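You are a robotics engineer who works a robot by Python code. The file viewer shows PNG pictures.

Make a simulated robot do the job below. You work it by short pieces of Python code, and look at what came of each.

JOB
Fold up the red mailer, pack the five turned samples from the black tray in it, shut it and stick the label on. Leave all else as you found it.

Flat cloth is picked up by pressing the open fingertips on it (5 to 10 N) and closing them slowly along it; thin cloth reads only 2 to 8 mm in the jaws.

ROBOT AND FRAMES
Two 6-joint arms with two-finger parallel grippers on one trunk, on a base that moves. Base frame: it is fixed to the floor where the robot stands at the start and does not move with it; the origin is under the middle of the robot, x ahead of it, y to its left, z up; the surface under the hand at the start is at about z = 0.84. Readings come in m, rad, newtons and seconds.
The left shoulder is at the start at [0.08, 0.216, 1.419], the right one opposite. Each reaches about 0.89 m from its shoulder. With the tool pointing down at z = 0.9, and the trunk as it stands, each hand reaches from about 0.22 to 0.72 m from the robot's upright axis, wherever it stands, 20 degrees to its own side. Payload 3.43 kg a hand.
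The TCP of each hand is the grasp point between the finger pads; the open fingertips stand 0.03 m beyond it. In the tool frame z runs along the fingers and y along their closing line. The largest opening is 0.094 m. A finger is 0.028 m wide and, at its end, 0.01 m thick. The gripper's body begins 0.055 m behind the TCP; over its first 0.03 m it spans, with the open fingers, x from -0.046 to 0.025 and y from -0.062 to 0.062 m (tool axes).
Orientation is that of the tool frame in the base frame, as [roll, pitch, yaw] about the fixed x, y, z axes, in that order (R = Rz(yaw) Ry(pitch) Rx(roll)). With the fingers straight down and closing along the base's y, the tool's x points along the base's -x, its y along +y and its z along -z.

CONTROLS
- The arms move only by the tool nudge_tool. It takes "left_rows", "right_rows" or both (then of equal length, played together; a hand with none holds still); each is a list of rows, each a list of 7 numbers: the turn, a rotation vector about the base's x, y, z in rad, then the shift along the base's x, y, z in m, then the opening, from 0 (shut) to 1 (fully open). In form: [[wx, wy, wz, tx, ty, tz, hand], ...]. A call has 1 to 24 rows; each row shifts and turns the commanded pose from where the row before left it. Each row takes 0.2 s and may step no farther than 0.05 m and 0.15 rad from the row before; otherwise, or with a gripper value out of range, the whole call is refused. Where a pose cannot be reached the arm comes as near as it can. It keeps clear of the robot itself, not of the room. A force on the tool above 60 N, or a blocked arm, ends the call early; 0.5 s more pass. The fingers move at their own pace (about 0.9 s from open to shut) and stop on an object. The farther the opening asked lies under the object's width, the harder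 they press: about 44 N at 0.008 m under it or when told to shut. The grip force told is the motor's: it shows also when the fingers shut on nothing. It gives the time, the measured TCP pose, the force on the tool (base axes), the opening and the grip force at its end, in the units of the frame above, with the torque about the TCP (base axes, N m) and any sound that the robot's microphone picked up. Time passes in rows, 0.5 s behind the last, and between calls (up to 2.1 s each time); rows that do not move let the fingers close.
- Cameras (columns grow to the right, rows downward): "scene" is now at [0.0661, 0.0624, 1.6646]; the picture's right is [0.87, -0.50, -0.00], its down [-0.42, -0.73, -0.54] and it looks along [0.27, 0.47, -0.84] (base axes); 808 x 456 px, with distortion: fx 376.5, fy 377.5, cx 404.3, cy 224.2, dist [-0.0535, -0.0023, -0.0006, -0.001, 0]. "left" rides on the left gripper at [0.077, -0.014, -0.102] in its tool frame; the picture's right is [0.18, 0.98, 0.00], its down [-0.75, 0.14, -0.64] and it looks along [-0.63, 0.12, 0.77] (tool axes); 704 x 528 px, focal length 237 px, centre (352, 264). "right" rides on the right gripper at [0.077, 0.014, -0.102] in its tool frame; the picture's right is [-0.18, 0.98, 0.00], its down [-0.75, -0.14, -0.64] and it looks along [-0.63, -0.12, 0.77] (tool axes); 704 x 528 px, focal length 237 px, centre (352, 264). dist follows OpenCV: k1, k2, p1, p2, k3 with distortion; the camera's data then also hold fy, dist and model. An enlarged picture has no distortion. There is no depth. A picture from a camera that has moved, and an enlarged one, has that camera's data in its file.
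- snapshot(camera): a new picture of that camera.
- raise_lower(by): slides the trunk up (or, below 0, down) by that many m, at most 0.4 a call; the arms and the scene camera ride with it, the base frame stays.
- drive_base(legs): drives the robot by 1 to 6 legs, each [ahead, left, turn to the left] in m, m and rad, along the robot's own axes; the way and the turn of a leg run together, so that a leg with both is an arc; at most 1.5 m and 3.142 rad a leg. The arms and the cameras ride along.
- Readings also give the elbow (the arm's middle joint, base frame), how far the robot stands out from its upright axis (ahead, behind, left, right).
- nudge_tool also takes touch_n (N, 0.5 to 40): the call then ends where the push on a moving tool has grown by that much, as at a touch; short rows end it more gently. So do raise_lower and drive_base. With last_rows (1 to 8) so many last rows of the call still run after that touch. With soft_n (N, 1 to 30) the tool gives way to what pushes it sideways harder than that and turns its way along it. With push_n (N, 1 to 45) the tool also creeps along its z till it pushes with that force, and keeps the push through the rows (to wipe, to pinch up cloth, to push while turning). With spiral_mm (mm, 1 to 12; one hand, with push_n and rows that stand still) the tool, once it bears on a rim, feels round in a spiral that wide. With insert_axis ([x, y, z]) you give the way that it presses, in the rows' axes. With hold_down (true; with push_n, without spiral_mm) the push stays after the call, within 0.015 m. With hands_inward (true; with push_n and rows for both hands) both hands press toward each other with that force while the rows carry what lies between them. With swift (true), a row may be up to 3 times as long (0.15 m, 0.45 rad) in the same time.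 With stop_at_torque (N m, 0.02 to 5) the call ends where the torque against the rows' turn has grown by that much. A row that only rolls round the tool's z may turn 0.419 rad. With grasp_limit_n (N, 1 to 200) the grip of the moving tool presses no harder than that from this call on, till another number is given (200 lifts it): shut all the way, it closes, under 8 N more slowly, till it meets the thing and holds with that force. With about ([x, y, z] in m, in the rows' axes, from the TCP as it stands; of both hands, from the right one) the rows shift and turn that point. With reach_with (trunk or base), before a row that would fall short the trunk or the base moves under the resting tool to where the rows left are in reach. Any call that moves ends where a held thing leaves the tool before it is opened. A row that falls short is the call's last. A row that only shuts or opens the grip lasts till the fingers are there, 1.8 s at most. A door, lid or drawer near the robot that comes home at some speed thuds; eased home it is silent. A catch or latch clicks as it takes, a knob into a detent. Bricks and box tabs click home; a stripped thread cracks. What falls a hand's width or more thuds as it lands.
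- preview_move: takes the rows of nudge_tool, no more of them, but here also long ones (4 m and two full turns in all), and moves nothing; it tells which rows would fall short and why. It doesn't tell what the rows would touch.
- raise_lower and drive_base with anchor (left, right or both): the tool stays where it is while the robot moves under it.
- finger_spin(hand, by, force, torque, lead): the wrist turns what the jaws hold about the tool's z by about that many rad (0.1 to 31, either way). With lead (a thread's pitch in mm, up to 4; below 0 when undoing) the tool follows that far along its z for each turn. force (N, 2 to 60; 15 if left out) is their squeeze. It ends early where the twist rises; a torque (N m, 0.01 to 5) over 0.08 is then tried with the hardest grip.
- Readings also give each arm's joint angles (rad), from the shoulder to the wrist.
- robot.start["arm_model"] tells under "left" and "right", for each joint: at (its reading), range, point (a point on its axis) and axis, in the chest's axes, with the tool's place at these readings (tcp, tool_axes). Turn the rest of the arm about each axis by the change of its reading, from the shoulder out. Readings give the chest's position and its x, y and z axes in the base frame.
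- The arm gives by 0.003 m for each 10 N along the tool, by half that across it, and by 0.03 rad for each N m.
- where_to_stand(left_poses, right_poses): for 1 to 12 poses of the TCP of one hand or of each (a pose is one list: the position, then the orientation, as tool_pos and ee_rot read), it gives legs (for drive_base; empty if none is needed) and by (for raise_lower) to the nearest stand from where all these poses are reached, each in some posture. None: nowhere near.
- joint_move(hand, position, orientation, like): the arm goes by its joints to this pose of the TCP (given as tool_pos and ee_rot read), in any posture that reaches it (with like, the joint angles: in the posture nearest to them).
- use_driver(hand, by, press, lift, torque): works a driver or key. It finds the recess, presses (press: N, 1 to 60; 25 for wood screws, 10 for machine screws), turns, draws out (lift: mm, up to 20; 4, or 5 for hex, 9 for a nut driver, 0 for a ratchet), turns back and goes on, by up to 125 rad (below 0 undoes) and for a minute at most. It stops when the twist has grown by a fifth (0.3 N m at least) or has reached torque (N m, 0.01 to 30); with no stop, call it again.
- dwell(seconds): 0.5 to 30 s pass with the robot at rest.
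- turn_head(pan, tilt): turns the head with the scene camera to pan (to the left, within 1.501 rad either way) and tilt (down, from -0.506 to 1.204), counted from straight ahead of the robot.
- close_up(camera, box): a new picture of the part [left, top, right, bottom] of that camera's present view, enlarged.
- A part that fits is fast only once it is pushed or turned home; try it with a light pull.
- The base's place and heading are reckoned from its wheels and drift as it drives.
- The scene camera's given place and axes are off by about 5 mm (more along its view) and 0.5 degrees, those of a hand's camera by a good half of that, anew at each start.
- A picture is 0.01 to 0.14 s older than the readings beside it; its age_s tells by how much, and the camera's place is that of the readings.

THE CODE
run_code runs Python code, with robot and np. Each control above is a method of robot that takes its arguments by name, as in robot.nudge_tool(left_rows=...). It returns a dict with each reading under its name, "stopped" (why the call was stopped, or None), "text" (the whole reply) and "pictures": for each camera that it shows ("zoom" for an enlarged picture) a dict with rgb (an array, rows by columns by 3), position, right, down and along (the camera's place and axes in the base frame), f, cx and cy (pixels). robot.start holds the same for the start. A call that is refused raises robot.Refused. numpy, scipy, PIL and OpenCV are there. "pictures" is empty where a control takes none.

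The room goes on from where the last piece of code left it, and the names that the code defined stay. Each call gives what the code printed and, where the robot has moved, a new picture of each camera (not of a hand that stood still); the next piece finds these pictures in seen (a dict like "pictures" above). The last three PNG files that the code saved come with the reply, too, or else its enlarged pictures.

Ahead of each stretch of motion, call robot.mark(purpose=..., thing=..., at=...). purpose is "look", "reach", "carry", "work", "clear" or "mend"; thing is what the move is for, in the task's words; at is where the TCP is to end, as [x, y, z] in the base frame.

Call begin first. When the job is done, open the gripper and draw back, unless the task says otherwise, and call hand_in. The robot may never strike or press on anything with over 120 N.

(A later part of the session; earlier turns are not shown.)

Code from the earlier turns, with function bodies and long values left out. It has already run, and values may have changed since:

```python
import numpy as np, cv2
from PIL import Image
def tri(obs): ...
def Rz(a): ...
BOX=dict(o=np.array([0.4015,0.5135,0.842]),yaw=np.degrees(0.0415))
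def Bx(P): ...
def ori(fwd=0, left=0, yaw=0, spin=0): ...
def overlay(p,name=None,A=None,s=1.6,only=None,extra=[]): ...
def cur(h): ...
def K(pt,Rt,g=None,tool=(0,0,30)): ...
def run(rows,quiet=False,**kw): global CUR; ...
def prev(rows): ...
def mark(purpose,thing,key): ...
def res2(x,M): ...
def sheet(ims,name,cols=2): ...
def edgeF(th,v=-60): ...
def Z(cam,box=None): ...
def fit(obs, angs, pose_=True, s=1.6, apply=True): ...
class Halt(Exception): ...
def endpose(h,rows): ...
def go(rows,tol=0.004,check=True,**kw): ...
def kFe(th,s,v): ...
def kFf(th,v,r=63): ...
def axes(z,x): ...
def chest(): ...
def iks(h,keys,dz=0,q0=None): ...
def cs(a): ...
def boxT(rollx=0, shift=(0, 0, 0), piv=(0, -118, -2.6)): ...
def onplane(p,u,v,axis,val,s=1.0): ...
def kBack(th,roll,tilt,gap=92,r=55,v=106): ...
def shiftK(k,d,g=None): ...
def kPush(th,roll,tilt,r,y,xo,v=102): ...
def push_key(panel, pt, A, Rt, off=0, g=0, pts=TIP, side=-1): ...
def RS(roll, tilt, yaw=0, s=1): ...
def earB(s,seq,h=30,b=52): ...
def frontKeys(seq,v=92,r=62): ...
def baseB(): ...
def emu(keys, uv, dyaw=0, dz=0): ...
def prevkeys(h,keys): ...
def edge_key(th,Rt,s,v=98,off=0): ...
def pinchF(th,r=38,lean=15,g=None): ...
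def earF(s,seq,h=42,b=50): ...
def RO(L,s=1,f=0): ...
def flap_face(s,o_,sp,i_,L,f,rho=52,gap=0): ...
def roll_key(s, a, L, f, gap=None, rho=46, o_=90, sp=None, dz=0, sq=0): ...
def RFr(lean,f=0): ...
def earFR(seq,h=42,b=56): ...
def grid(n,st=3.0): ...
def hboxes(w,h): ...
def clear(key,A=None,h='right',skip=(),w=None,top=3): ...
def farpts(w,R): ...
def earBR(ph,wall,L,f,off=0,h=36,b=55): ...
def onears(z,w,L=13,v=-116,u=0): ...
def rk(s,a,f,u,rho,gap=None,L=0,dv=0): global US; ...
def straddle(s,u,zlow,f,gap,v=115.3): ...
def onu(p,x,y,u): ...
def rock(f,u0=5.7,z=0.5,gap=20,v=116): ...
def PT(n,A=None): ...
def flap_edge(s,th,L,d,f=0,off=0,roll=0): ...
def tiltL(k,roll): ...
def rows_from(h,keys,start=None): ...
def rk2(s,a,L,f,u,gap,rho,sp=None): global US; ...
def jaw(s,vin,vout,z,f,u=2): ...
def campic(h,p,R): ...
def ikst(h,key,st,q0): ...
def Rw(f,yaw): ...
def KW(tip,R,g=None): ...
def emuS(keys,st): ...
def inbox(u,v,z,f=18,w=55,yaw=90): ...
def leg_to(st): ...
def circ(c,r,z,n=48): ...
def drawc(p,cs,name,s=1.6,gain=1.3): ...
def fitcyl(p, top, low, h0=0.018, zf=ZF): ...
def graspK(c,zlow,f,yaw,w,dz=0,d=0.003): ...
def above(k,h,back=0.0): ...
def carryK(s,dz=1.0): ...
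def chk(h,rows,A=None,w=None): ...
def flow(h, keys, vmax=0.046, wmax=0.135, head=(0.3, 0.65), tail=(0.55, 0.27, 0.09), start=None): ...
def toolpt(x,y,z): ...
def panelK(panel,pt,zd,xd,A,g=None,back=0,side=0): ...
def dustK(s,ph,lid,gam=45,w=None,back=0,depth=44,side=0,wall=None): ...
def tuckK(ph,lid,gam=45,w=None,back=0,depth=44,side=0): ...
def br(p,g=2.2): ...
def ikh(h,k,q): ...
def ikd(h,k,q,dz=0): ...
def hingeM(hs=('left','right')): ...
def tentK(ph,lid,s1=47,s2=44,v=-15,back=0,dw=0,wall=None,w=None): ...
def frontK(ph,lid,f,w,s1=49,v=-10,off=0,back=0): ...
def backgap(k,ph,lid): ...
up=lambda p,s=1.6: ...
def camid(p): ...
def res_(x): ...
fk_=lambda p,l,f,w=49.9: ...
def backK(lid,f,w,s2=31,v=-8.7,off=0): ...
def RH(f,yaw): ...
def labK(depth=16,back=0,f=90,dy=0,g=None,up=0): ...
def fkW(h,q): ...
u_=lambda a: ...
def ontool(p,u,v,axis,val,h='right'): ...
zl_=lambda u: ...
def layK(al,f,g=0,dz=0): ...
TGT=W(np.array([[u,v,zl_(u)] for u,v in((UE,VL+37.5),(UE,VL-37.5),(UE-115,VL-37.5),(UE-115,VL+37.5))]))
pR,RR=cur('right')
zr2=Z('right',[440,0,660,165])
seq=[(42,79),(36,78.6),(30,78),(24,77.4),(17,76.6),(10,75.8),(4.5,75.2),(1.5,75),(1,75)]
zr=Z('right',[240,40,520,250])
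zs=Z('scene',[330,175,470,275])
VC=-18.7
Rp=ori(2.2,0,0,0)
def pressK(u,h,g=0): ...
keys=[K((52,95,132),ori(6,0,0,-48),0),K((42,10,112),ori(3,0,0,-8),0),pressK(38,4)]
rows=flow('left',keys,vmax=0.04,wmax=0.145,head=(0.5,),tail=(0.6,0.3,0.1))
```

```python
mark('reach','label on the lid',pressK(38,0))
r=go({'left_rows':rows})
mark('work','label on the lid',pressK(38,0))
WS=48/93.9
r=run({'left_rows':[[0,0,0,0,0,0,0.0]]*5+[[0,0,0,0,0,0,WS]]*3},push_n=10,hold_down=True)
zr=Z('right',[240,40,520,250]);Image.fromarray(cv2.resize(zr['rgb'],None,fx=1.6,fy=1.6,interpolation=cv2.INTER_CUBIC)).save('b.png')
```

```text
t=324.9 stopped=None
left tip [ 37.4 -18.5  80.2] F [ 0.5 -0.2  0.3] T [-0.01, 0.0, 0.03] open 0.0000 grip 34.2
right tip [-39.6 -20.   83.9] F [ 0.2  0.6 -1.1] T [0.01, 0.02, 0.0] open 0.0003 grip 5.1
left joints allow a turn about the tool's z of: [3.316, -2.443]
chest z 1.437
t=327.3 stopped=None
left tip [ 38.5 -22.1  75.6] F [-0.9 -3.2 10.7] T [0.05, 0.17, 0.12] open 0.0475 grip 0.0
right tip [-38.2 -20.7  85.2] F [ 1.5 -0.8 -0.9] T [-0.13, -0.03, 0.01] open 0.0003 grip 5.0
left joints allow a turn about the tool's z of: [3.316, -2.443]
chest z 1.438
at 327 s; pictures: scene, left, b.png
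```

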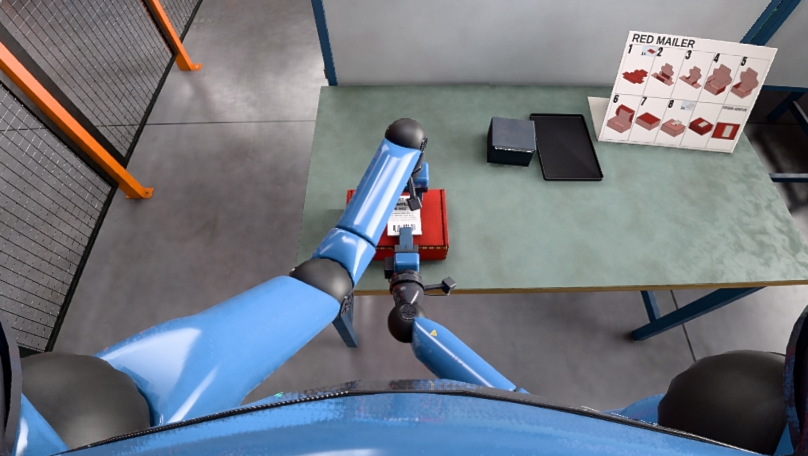

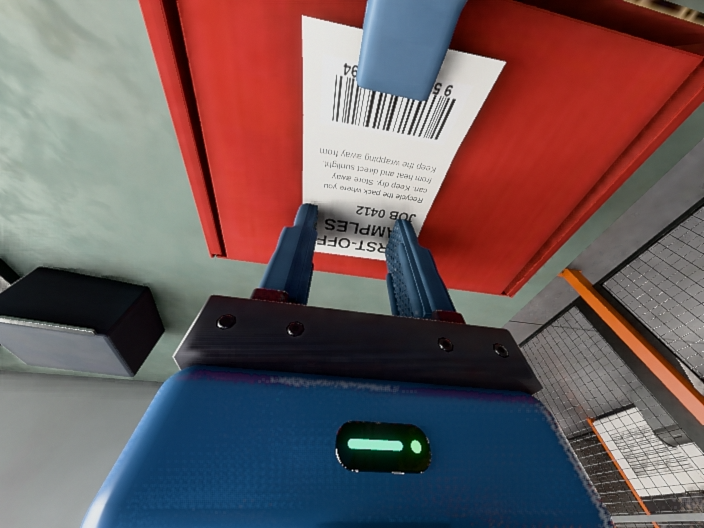

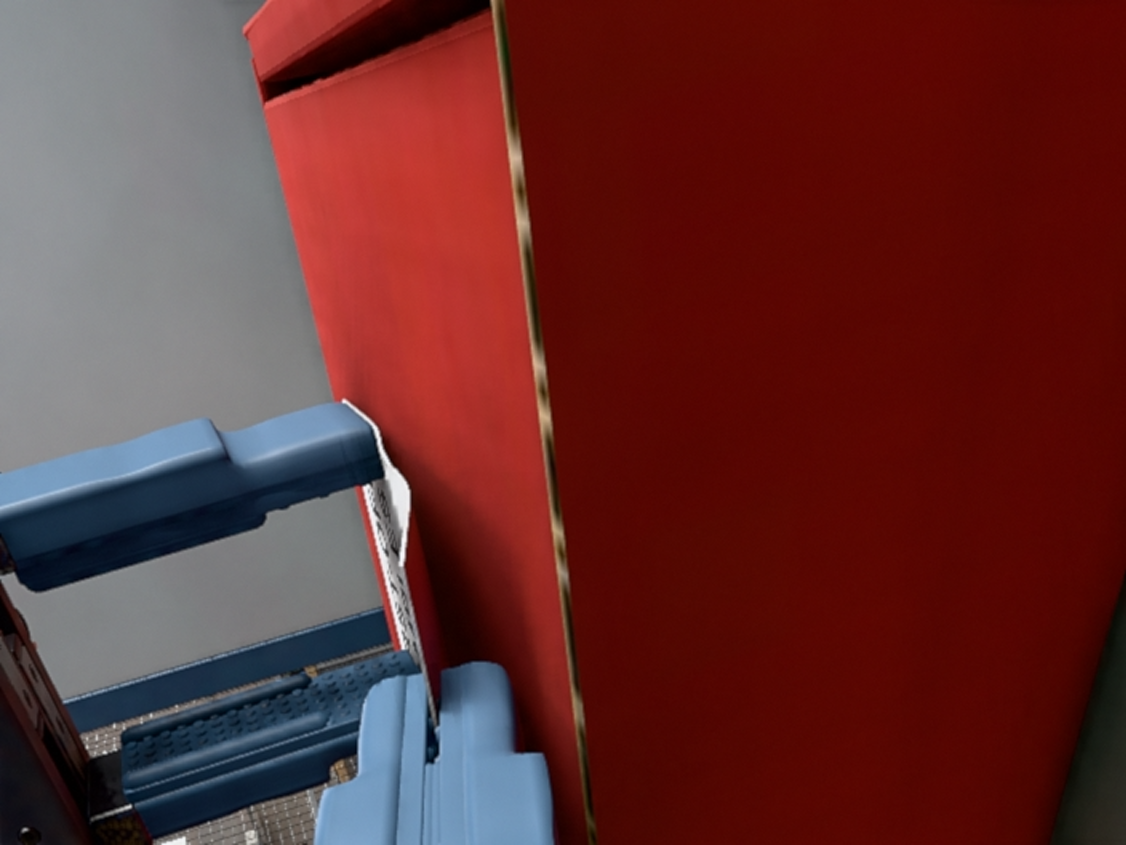

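```python
pR,RR=cur('right');zt=RR[:,2];yt=RR[:,1];g7=7/93.9
rows=[[0,0,0,*map(float,-yt*0.0025),g7],[0,0,0,0,0,0,g7]]+[[0,0,0,*map(float,-zt*a/1000),g7] for a in(4,8,10,9,5)]
mark('clear','label',(pR-zt*0.036-yt*0.0025,))
r=go({'right_rows':rows})
zr=Z('right',[240,40,520,250]);Image.fromarray(cv2.resize(zr['rgb'],None,fx=1.6,fy=1.6,interpolation=cv2.INTER_CUBIC)).save('b.png')
zl=Z('left');Image.fromarray(overlay(zl,only=['lid'],extra=[TGT])).save('a.png')
```

```text
t=329.9 stopped=None
left tip [ 38.6 -22.1  75.6] F [-0.1 -4.  10.8] T [0.06, 0.17, 0.03] open 0.0475 grip 0.1
right tip [-74.2 -20.5  97.5] F [-0.5 -0.1 -0.6] T [0.04, -0.03, 0.0] open 0.0069 grip 0.0
right joints allow a turn about the tool's z of: [2.967, -2.967]
chest z 1.438
at 330 s; pictures: scene, right, b.png, a.png
```

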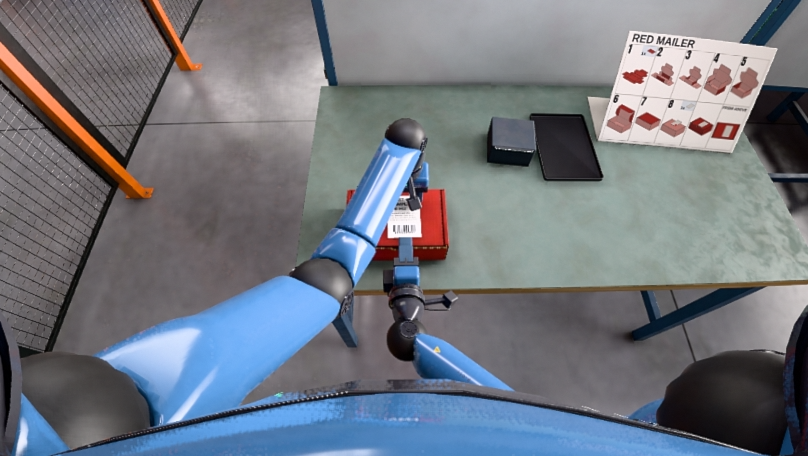

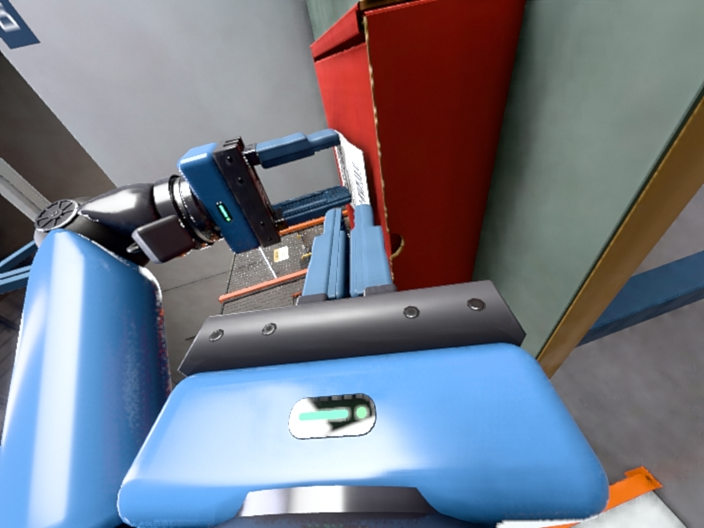

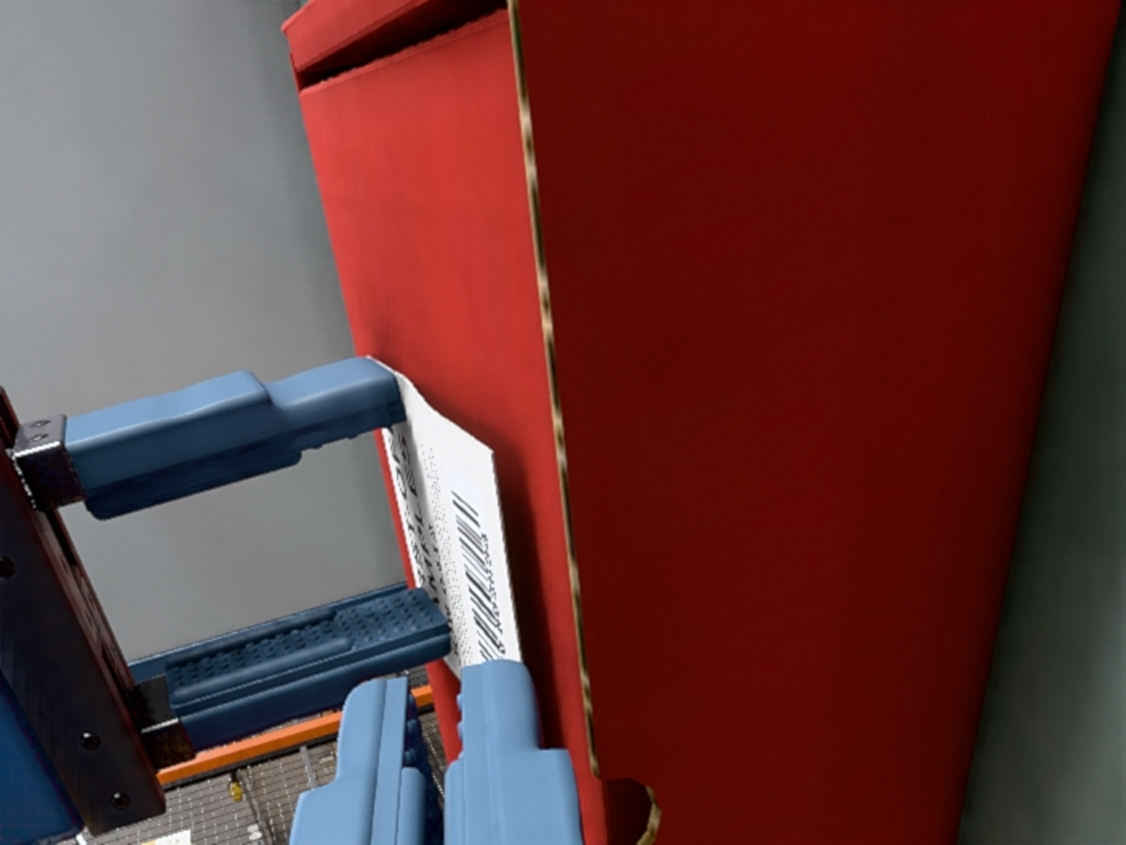

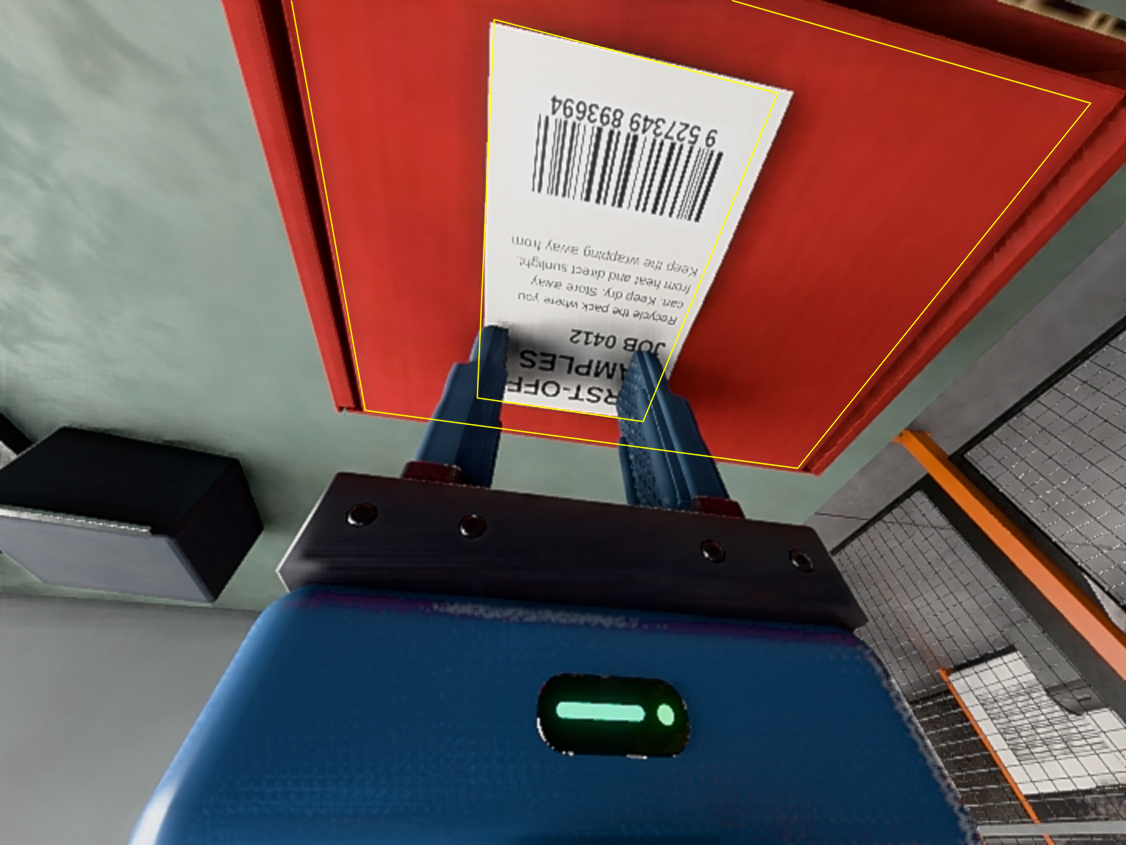

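```python
Rrest=ori(62,0,0,90)
keysR=[K((-84,-70,112),ori(72,0,0,90),0.3),K((-70,-210,150),Rrest,1.0)]
rowsR=flow('right',keysR,vmax=0.046,head=(0.5,),tail=(0.6,0.25))
keysL=[pressK(37,7,WS),pressK(26,13,0),pressK(12,13,0),pressK(3,10,0),pressK(0,6,0)]
rowsL=rows_from('left',keysL)
print(len(rowsR),len(rowsL))
rowsL+=[[0,0,0,0,0,0,0.0]]*(len(rowsR)-len(rowsL))
for i,r_ in enumerate(rowsR): r_[6]=g7 if i<1 else 1.0
print(chk('right',rowsR))
mark('reach','label on the lid',pressK(0,0))
r=go({'left_rows':rowsL,'right_rows':rowsR},tol=0.008)
zr=Z('right',[260,120,540,330]);Image.fromarray(cv2.resize(zr['rgb'],None,fx=1.6,fy=1.6,interpolation=cv2.INTER_CUBIC)).save('b.png')
```

```text
7 5
[(0, 13.9, 'front', 'f+tip')]
t=332.5 stopped=None
left tip [  1.1 -15.6  77.3] F [ 0.2  0.2 -0.3] T [-0.02, -0.04, 0.0] open 0.0000 grip 34.0
right tip [ -69.  -210.6  148.5] F [-0.5  0.1  0.2] T [-0.02, -0.02, 0.02] open 0.0941 grip 0.0
left joints allow a turn about the tool's z of: [3.316, -2.443]
right joints allow a turn about the tool's z of: [4.363, -1.571]
chest z 1.437
at 333 s; pictures: scene, right, left, b.png
```

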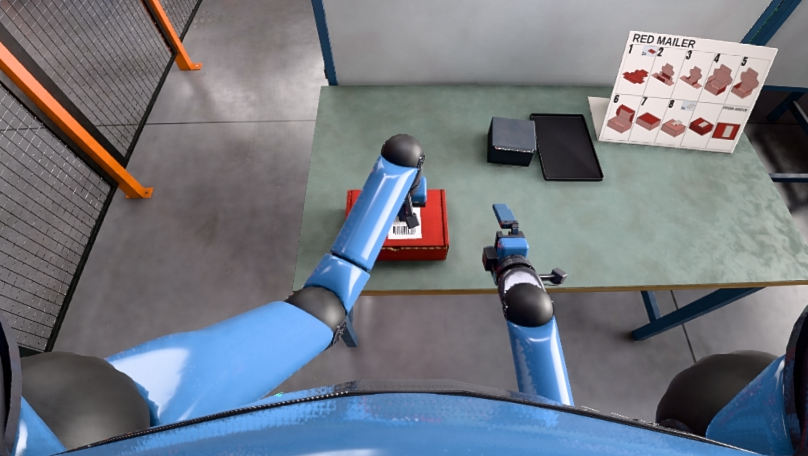

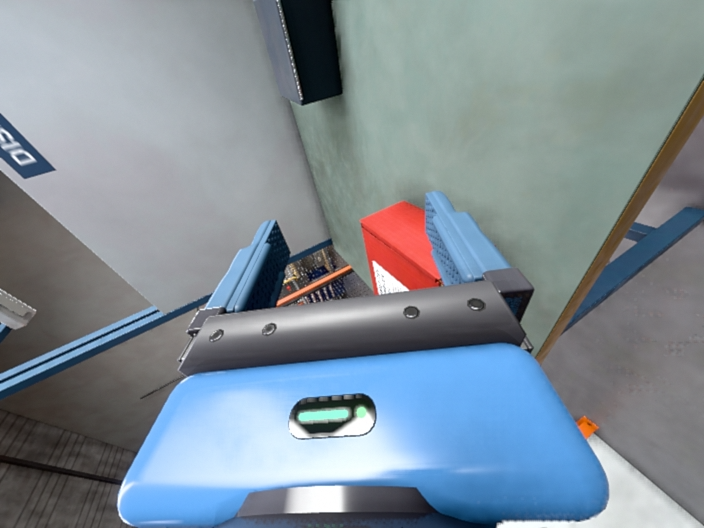

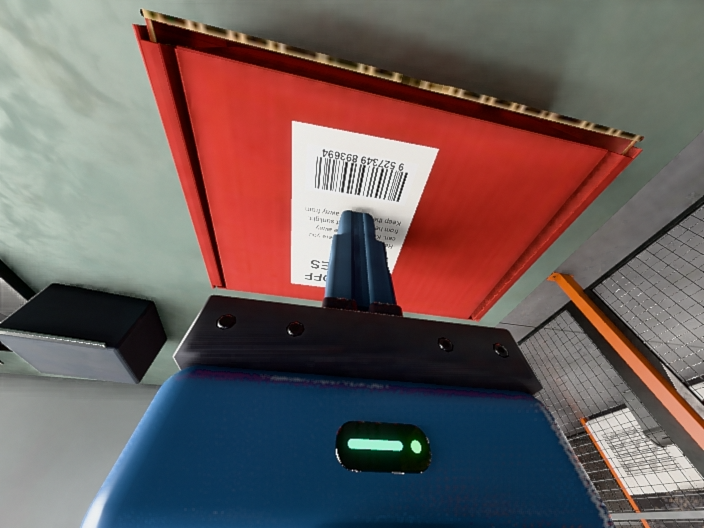

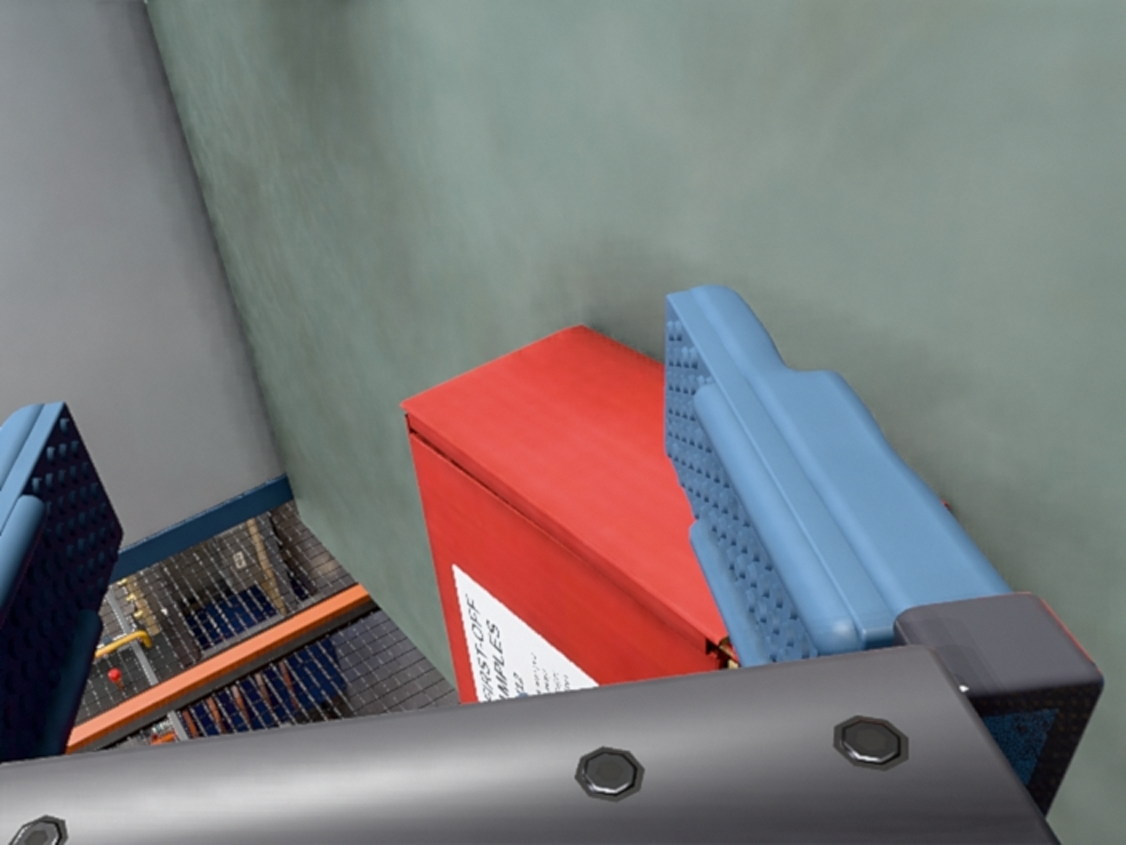

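```python
mark('work','label on the lid',pressK(0,0))
r=run({'left_rows':[[0,0,0,0,0,0,0.0]]*4+[[0,0,0,0,0,0,WS]]*3},push_n=10)
if not r['stopped']:
    keysL=[pressK(-1,7,WS),pressK(-12,14,0),pressK(-26,14,0),pressK(-35,11,0),pressK(-38,7,0),pressK(-38,5,0)]
    mark('reach','label on the lid',pressK(-38,0))
    r=go({'left_rows':rows_from('left',keysL)},tol=0.008)
```

```text
t=334.7 stopped=None
left tip [  0.8 -17.7  75.9] F [ 1.9 -1.3  9.5] T [0.2, 0.12, 0.0] open 0.0481 grip 0.1
right tip [ -69.6 -210.5  149.3] F [ 0.2 -0.5  0.6] T [0.0, -0.02, -0.02] open 0.0941 grip 0.0
left joints allow a turn about the tool's z of: [3.316, -2.443]
chest z 1.438
t=336.4 stopped=None
left tip [-39.4 -17.5  73.6] F [-1.5 -0.   2. ] T [-0.01, 0.05, -0.01] open 0.0001 grip 25.6
right tip [ -69.1 -210.3  149.2] F [-0.1  0.   0.2] T [-0.01, 0.01, 0.0] open 0.0941 grip 0.1
left joints allow a turn about the tool's z of: [3.491, -2.443]
chest z 1.438
at 336 s; pictures: scene, left
```

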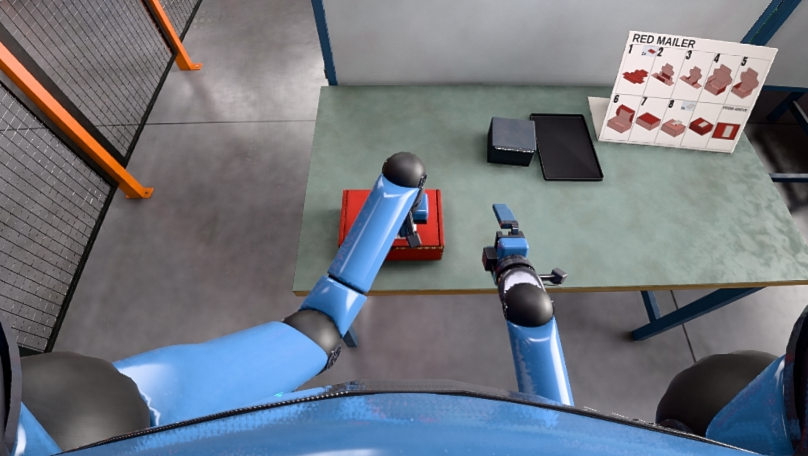

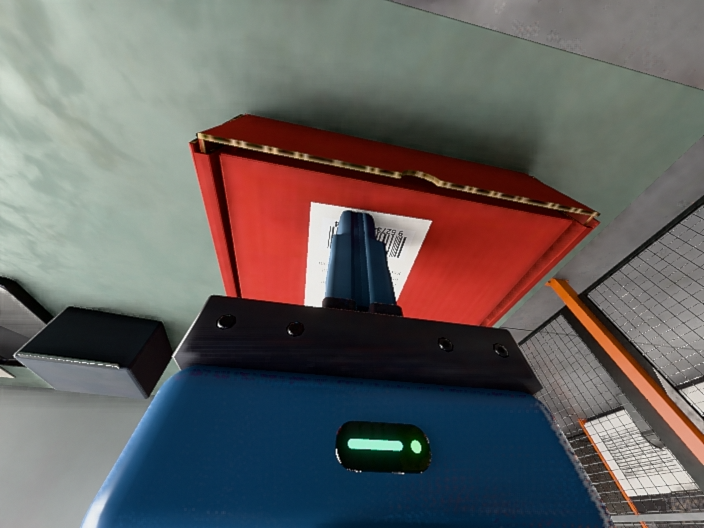

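```python
zl=Z('left',[170,90,620,400]);Image.fromarray(up(zl)).save('a.png')
zs=Z('scene',[330,175,470,275]);Image.fromarray(overlay(zs,only=['lid'],extra=[TGT])).save('c.png')
```

```text
at 336 s; pictures: a.png, c.png
```

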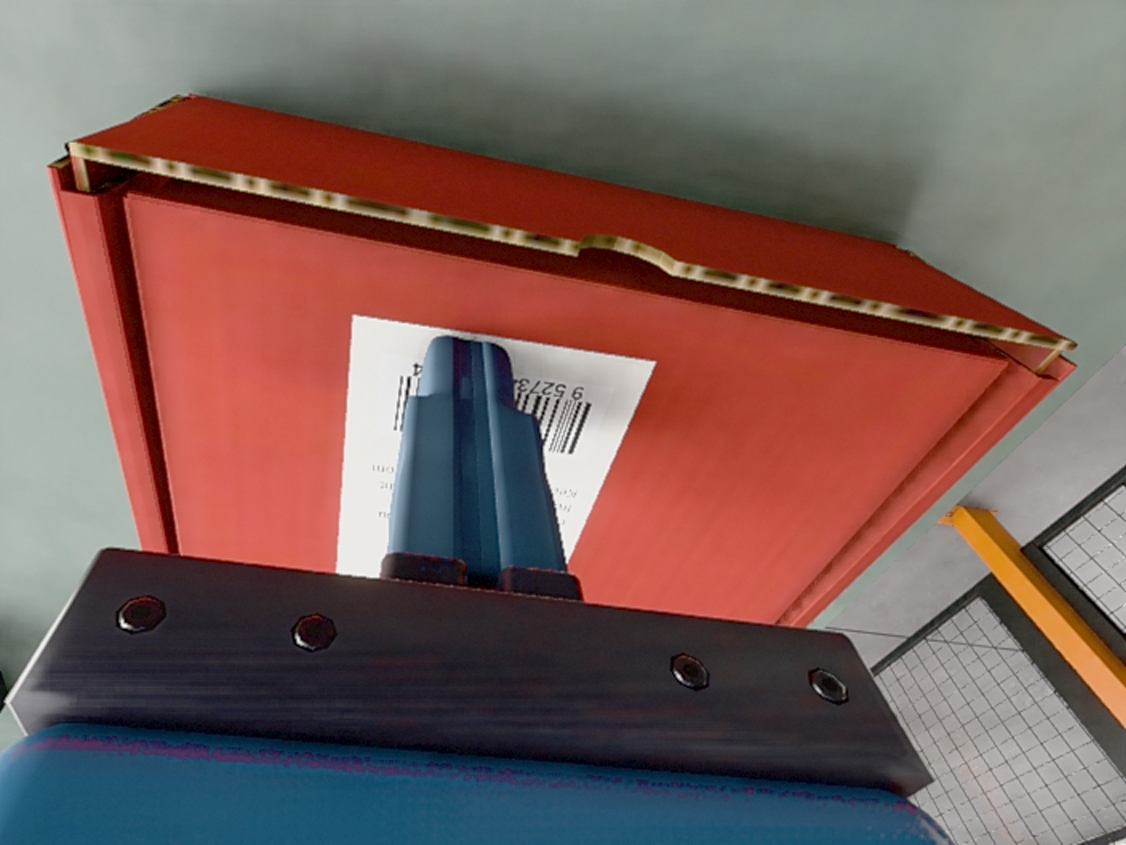

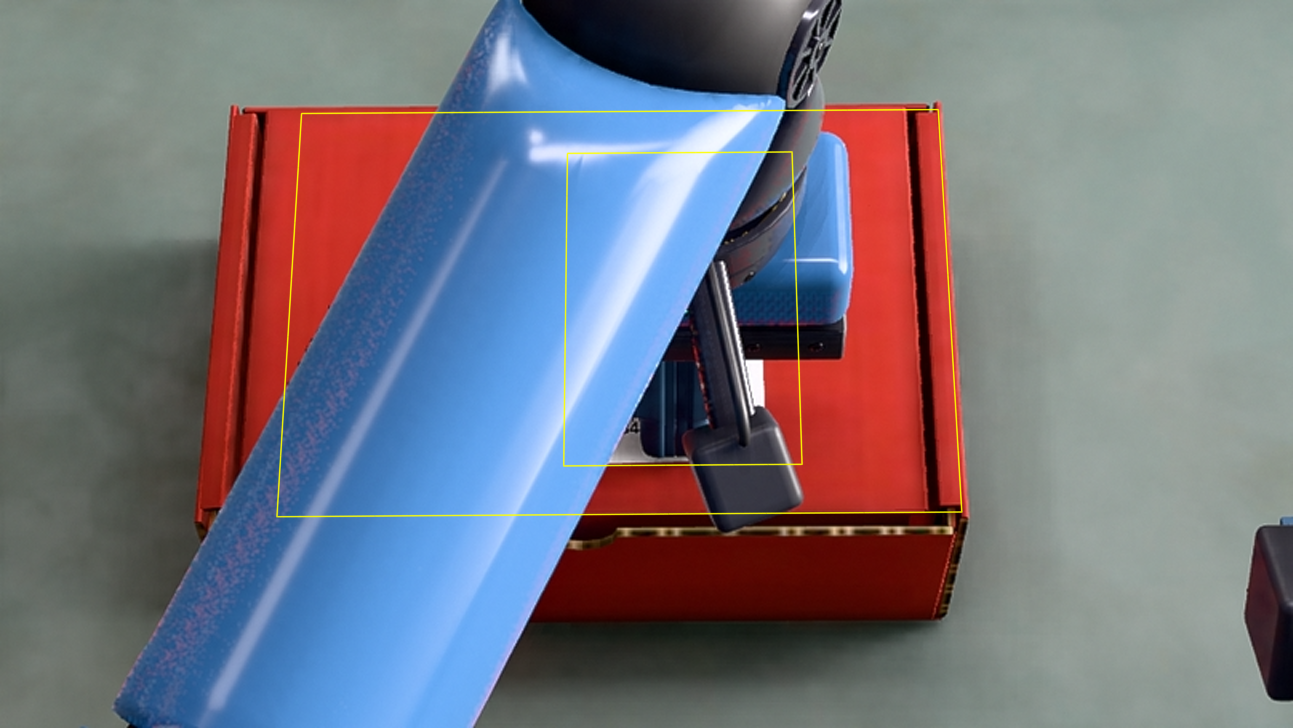

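```python
mark('work','label on the lid',pressK(-38,0))
r=run({'left_rows':[[0,0,0,0,0,0,0.0]]*4+[[0,0,0,0,0,0,34/93.9]]*3},push_n=10)
if not r['stopped']:
    keysL=[pressK(-38,22,34/93.9),K((-48,50,145),ori(12,0,0,0),1.0),K((-60,215,175),ori(25,0,0,0),1.0)]
    rows=flow('left',keysL,vmax=0.046,head=(0.3,0.5),tail=(0.6,0.25))
    for i,r_ in enumerate(rows): r_[6]=34/93.9 if i<2 else 1.0
    mark('clear','shut and labelled mailer',keysL[-1])
    r=go({'left_rows':rows},tol=0.01)
zs=Z('scene',[325,175,465,275]);Image.fromarray(cv2.resize(zs['rgb'],None,fx=1.6,fy=1.6,interpolation=cv2.INTER_CUBIC)).save('c.png')
zr=Z('right',[330,180,470,300]);Image.fromarray(cv2.resize(zr['rgb'],None,fx=1.6,fy=1.6,interpolation=cv2.INTER_CUBIC)).save('b.png')
```

```text
t=338.7 stopped=None
left tip [-39.1 -18.3  73.9] F [-1.2 -2.8  7.9] T [-0.02, 0.13, 0.03] open 0.0339 grip 0.1
right tip [ -69.7 -210.6  149.5] F [-0.3 -0.2 -1.3] T [-0.01, -0.02, -0.03] open 0.0941 grip 0.1
left joints allow a turn about the tool's z of: [3.491, -2.443]
chest z 1.437
t=341.0 stopped=None
left tip [-59.3 216.8 169.8] F [-0.5 -0.4  0.3] T [0.0, -0.01, 0.01] open 0.0935 grip 0.1
right tip [ -69.1 -209.8  148.4] F [-0.4 -0.7  0. ] T [0.0, 0.03, -0.01] open 0.0941 grip 0.1
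left joints allow a turn about the tool's z of: [2.967, -2.967]
chest z 1.438
at 341 s; pictures: scene, left, c.png, b.png
```

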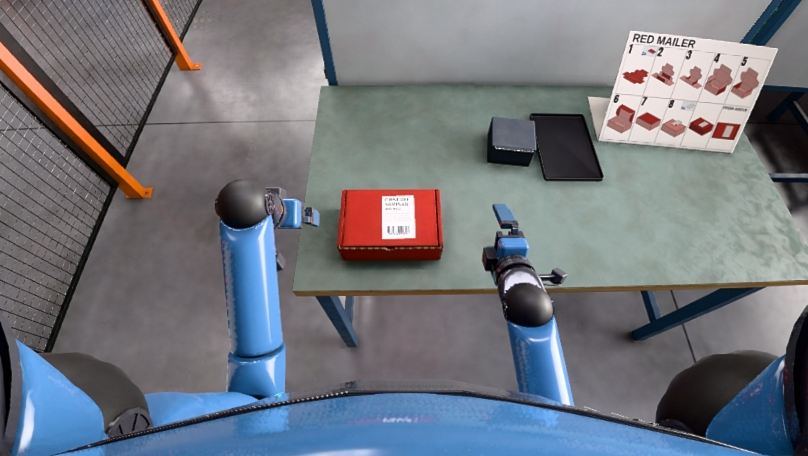

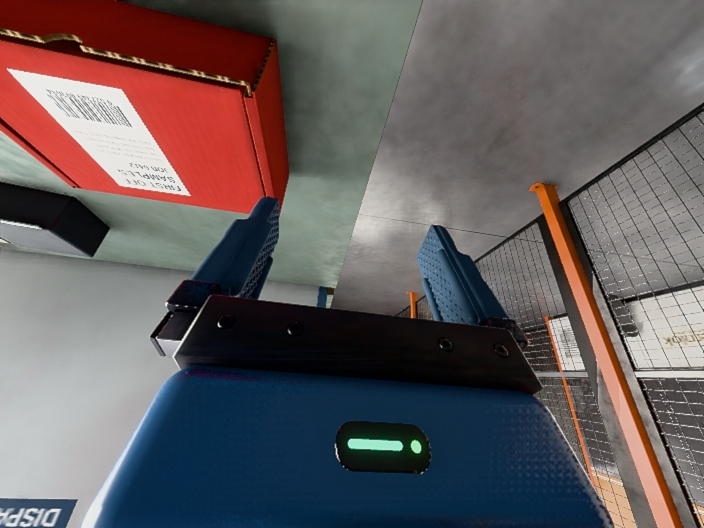

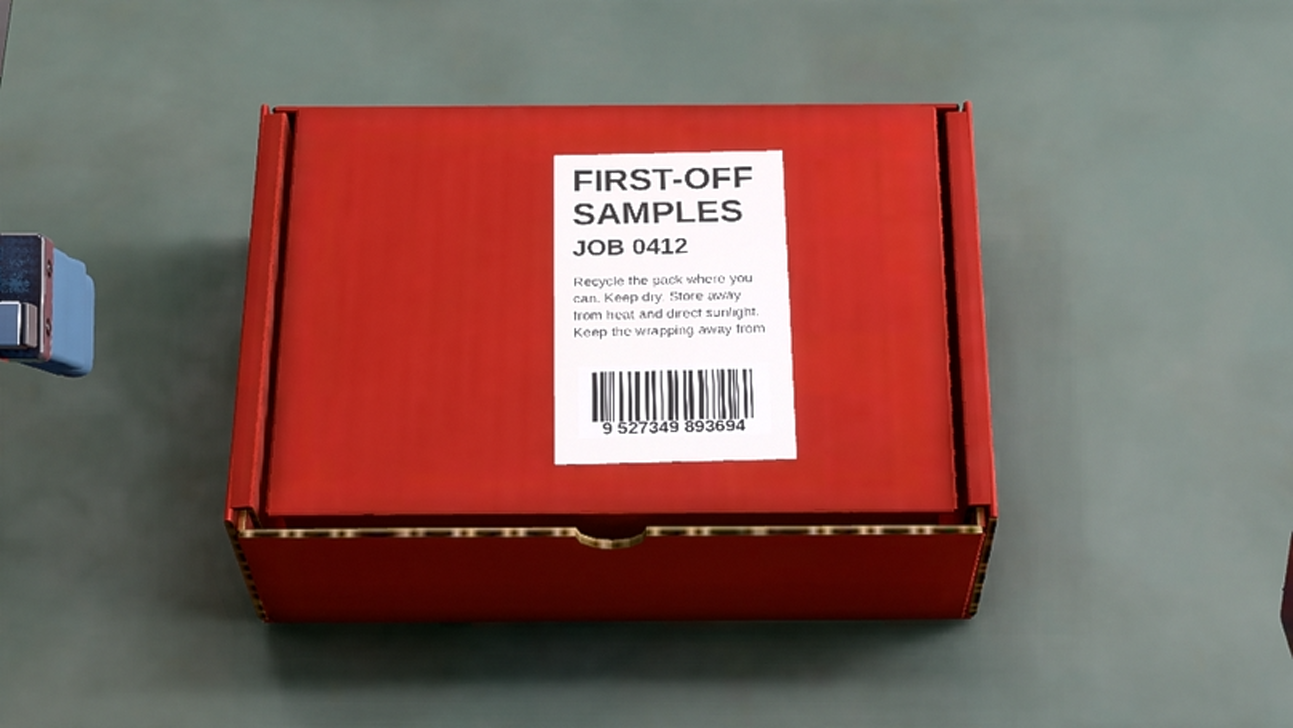

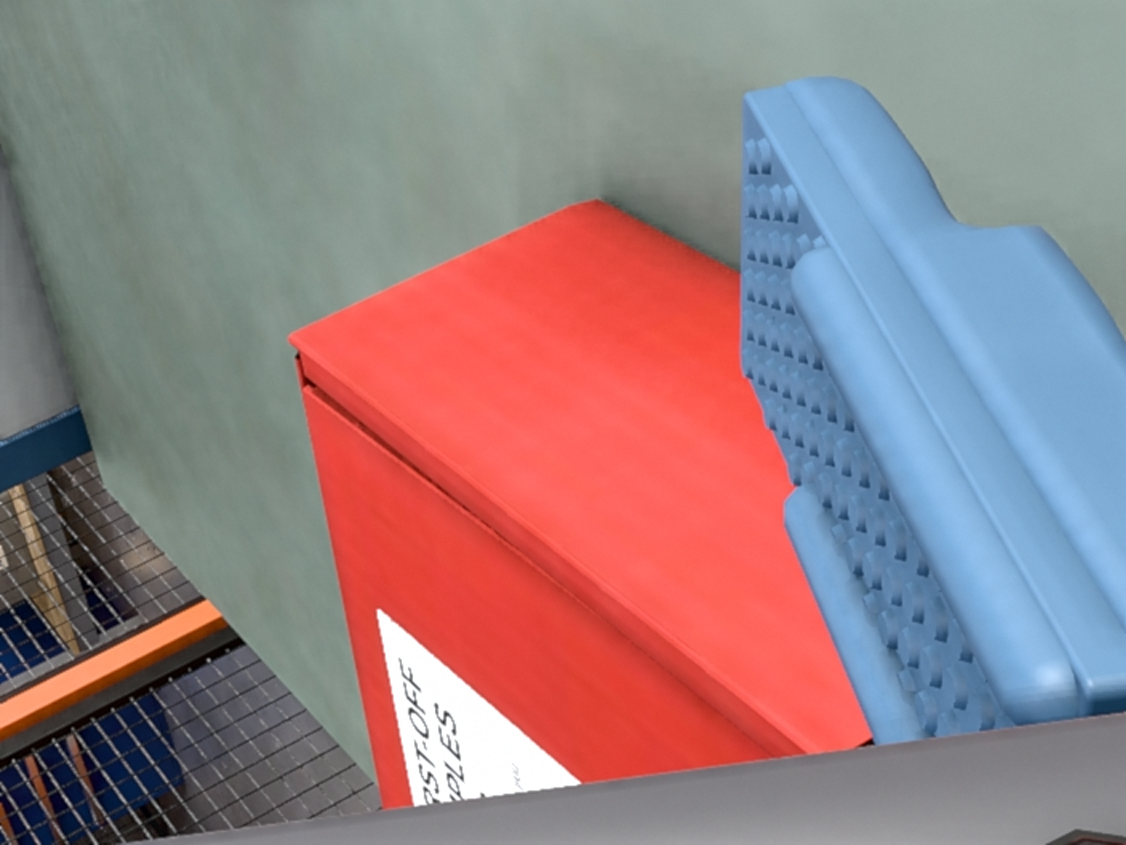

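```python
obs=[(zs,274,107,'back',(156,115,-2.6)),(zs,957,103,'back',(156,-115,-2.6)),(zs,267,514,'lid',(304.5,109,-2.6)),(zs,957,510,'lid',(304.5,-109,-2.6)),
(zs,239,538,'front',(-154.5,115,-2.6)),(zs,983,532,'front',(-154.5,-115,-2.6)),(zs,268,622,'front',(-76,115,-2.6)),(zs,962,618,'front',(-76,-115,-2.6))]
fit(obs,['back','lid','front'])
Lp=np.array([onplane(zs,u,v,2,z_,1.6) for u,v,z_ in((554,155,78),(782,150,78),(797,459,73.8),(555,464,73.8))]);print(Lp,Lp.mean(0),'yaw',np.degrees(np.arctan2((Lp[0,1]+Lp[1,1]-Lp[2,1]-Lp[3,1]),(Lp[0,0]+Lp[1,0]-Lp[2,0]-Lp[3,0]))))
zl=Z('left',[0,10,300,235]);Image.fromarray(cv2.resize(zl['rgb'],None,fx=1.6,fy=1.6,interpolation=cv2.INTER_CUBIC)).save('a.png')
zd4=Z('scene',[470,100,620,190]);Image.fromarray(up(zd4)).save('b.png')
```

```text
shift [-0.19 13.83 -0.05] {'back': np.float64(91.6), 'lid': np.float64(91.6), 'front': np.float64(85.5)} res [0.5 0.5 1.4 0.7 0.3 0.5 2.2 0.5]
[[ 55.3  20.2  78. ]
 [ 56.9 -55.9  78. ]
 [-57.2 -58.5  73.8]
 [-58.5  17.7  73.8]] [ -0.875 -19.125  75.9  ] yaw 1.2819645118484078
at 341 s; pictures: a.png, b.png
```

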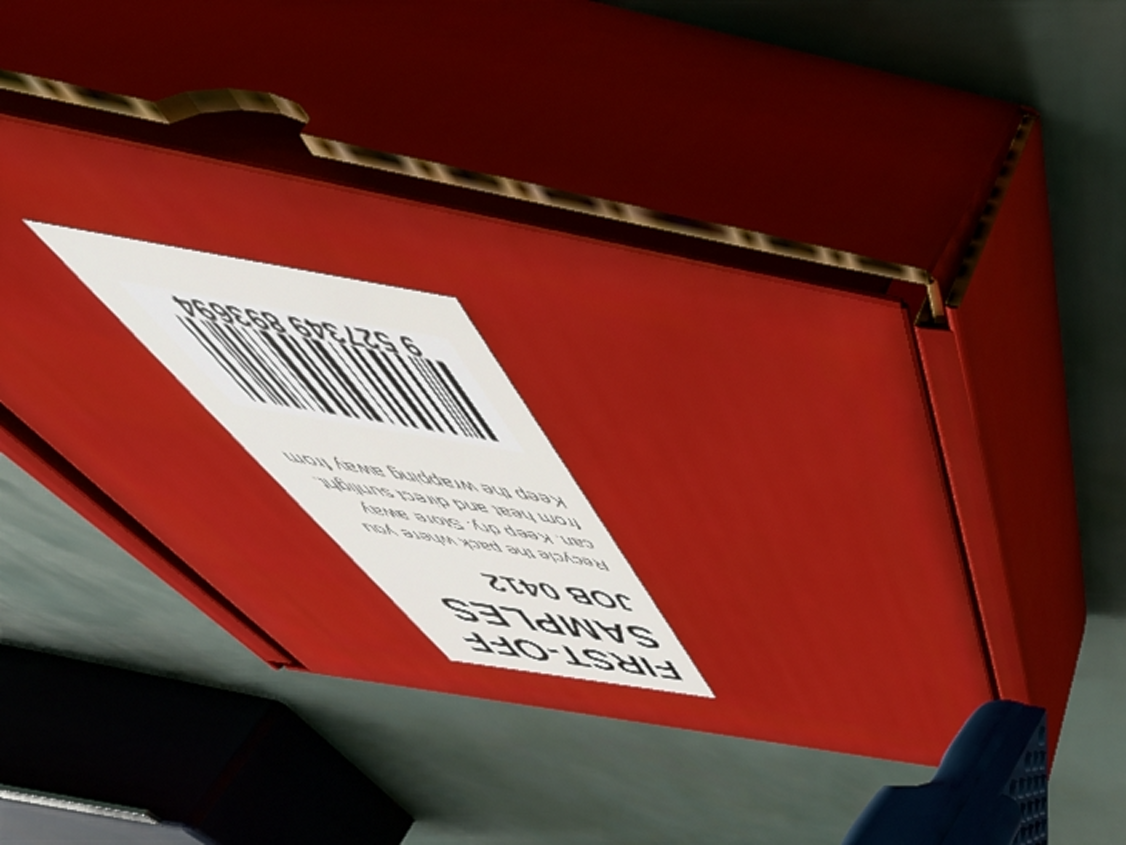

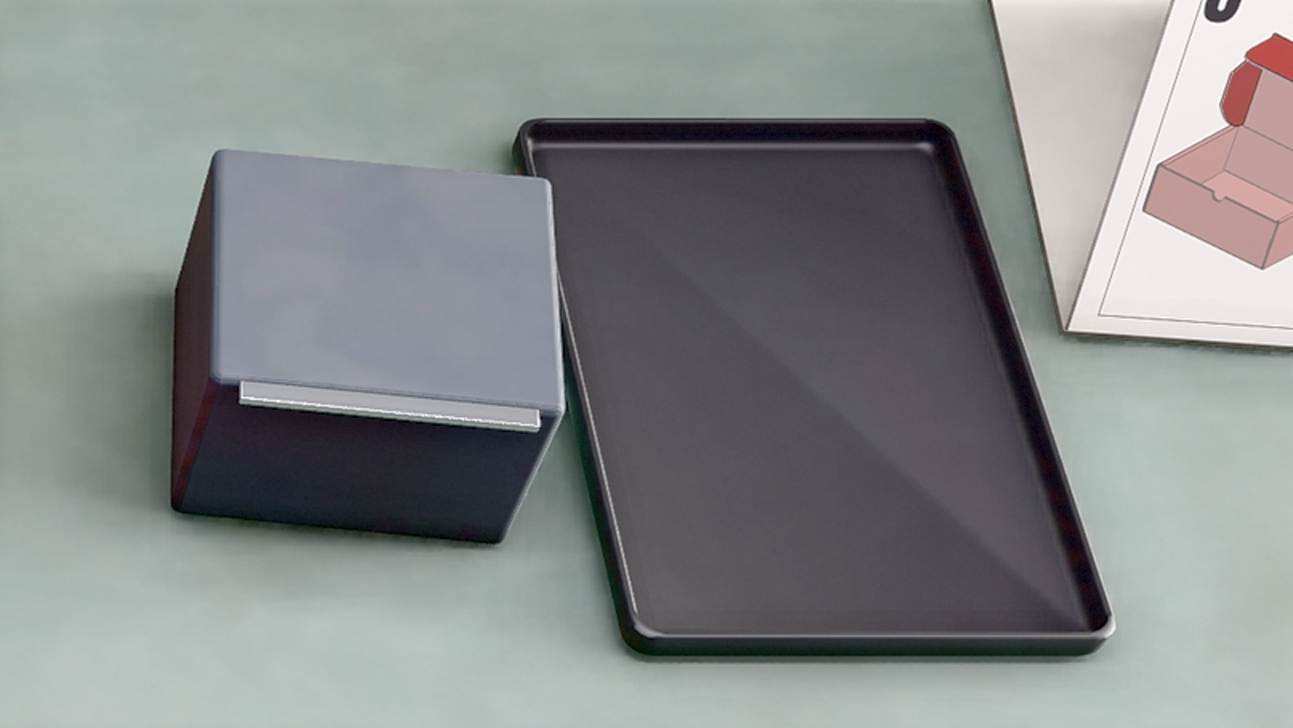

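Request:
hand_in()

```text
Handed in.
```

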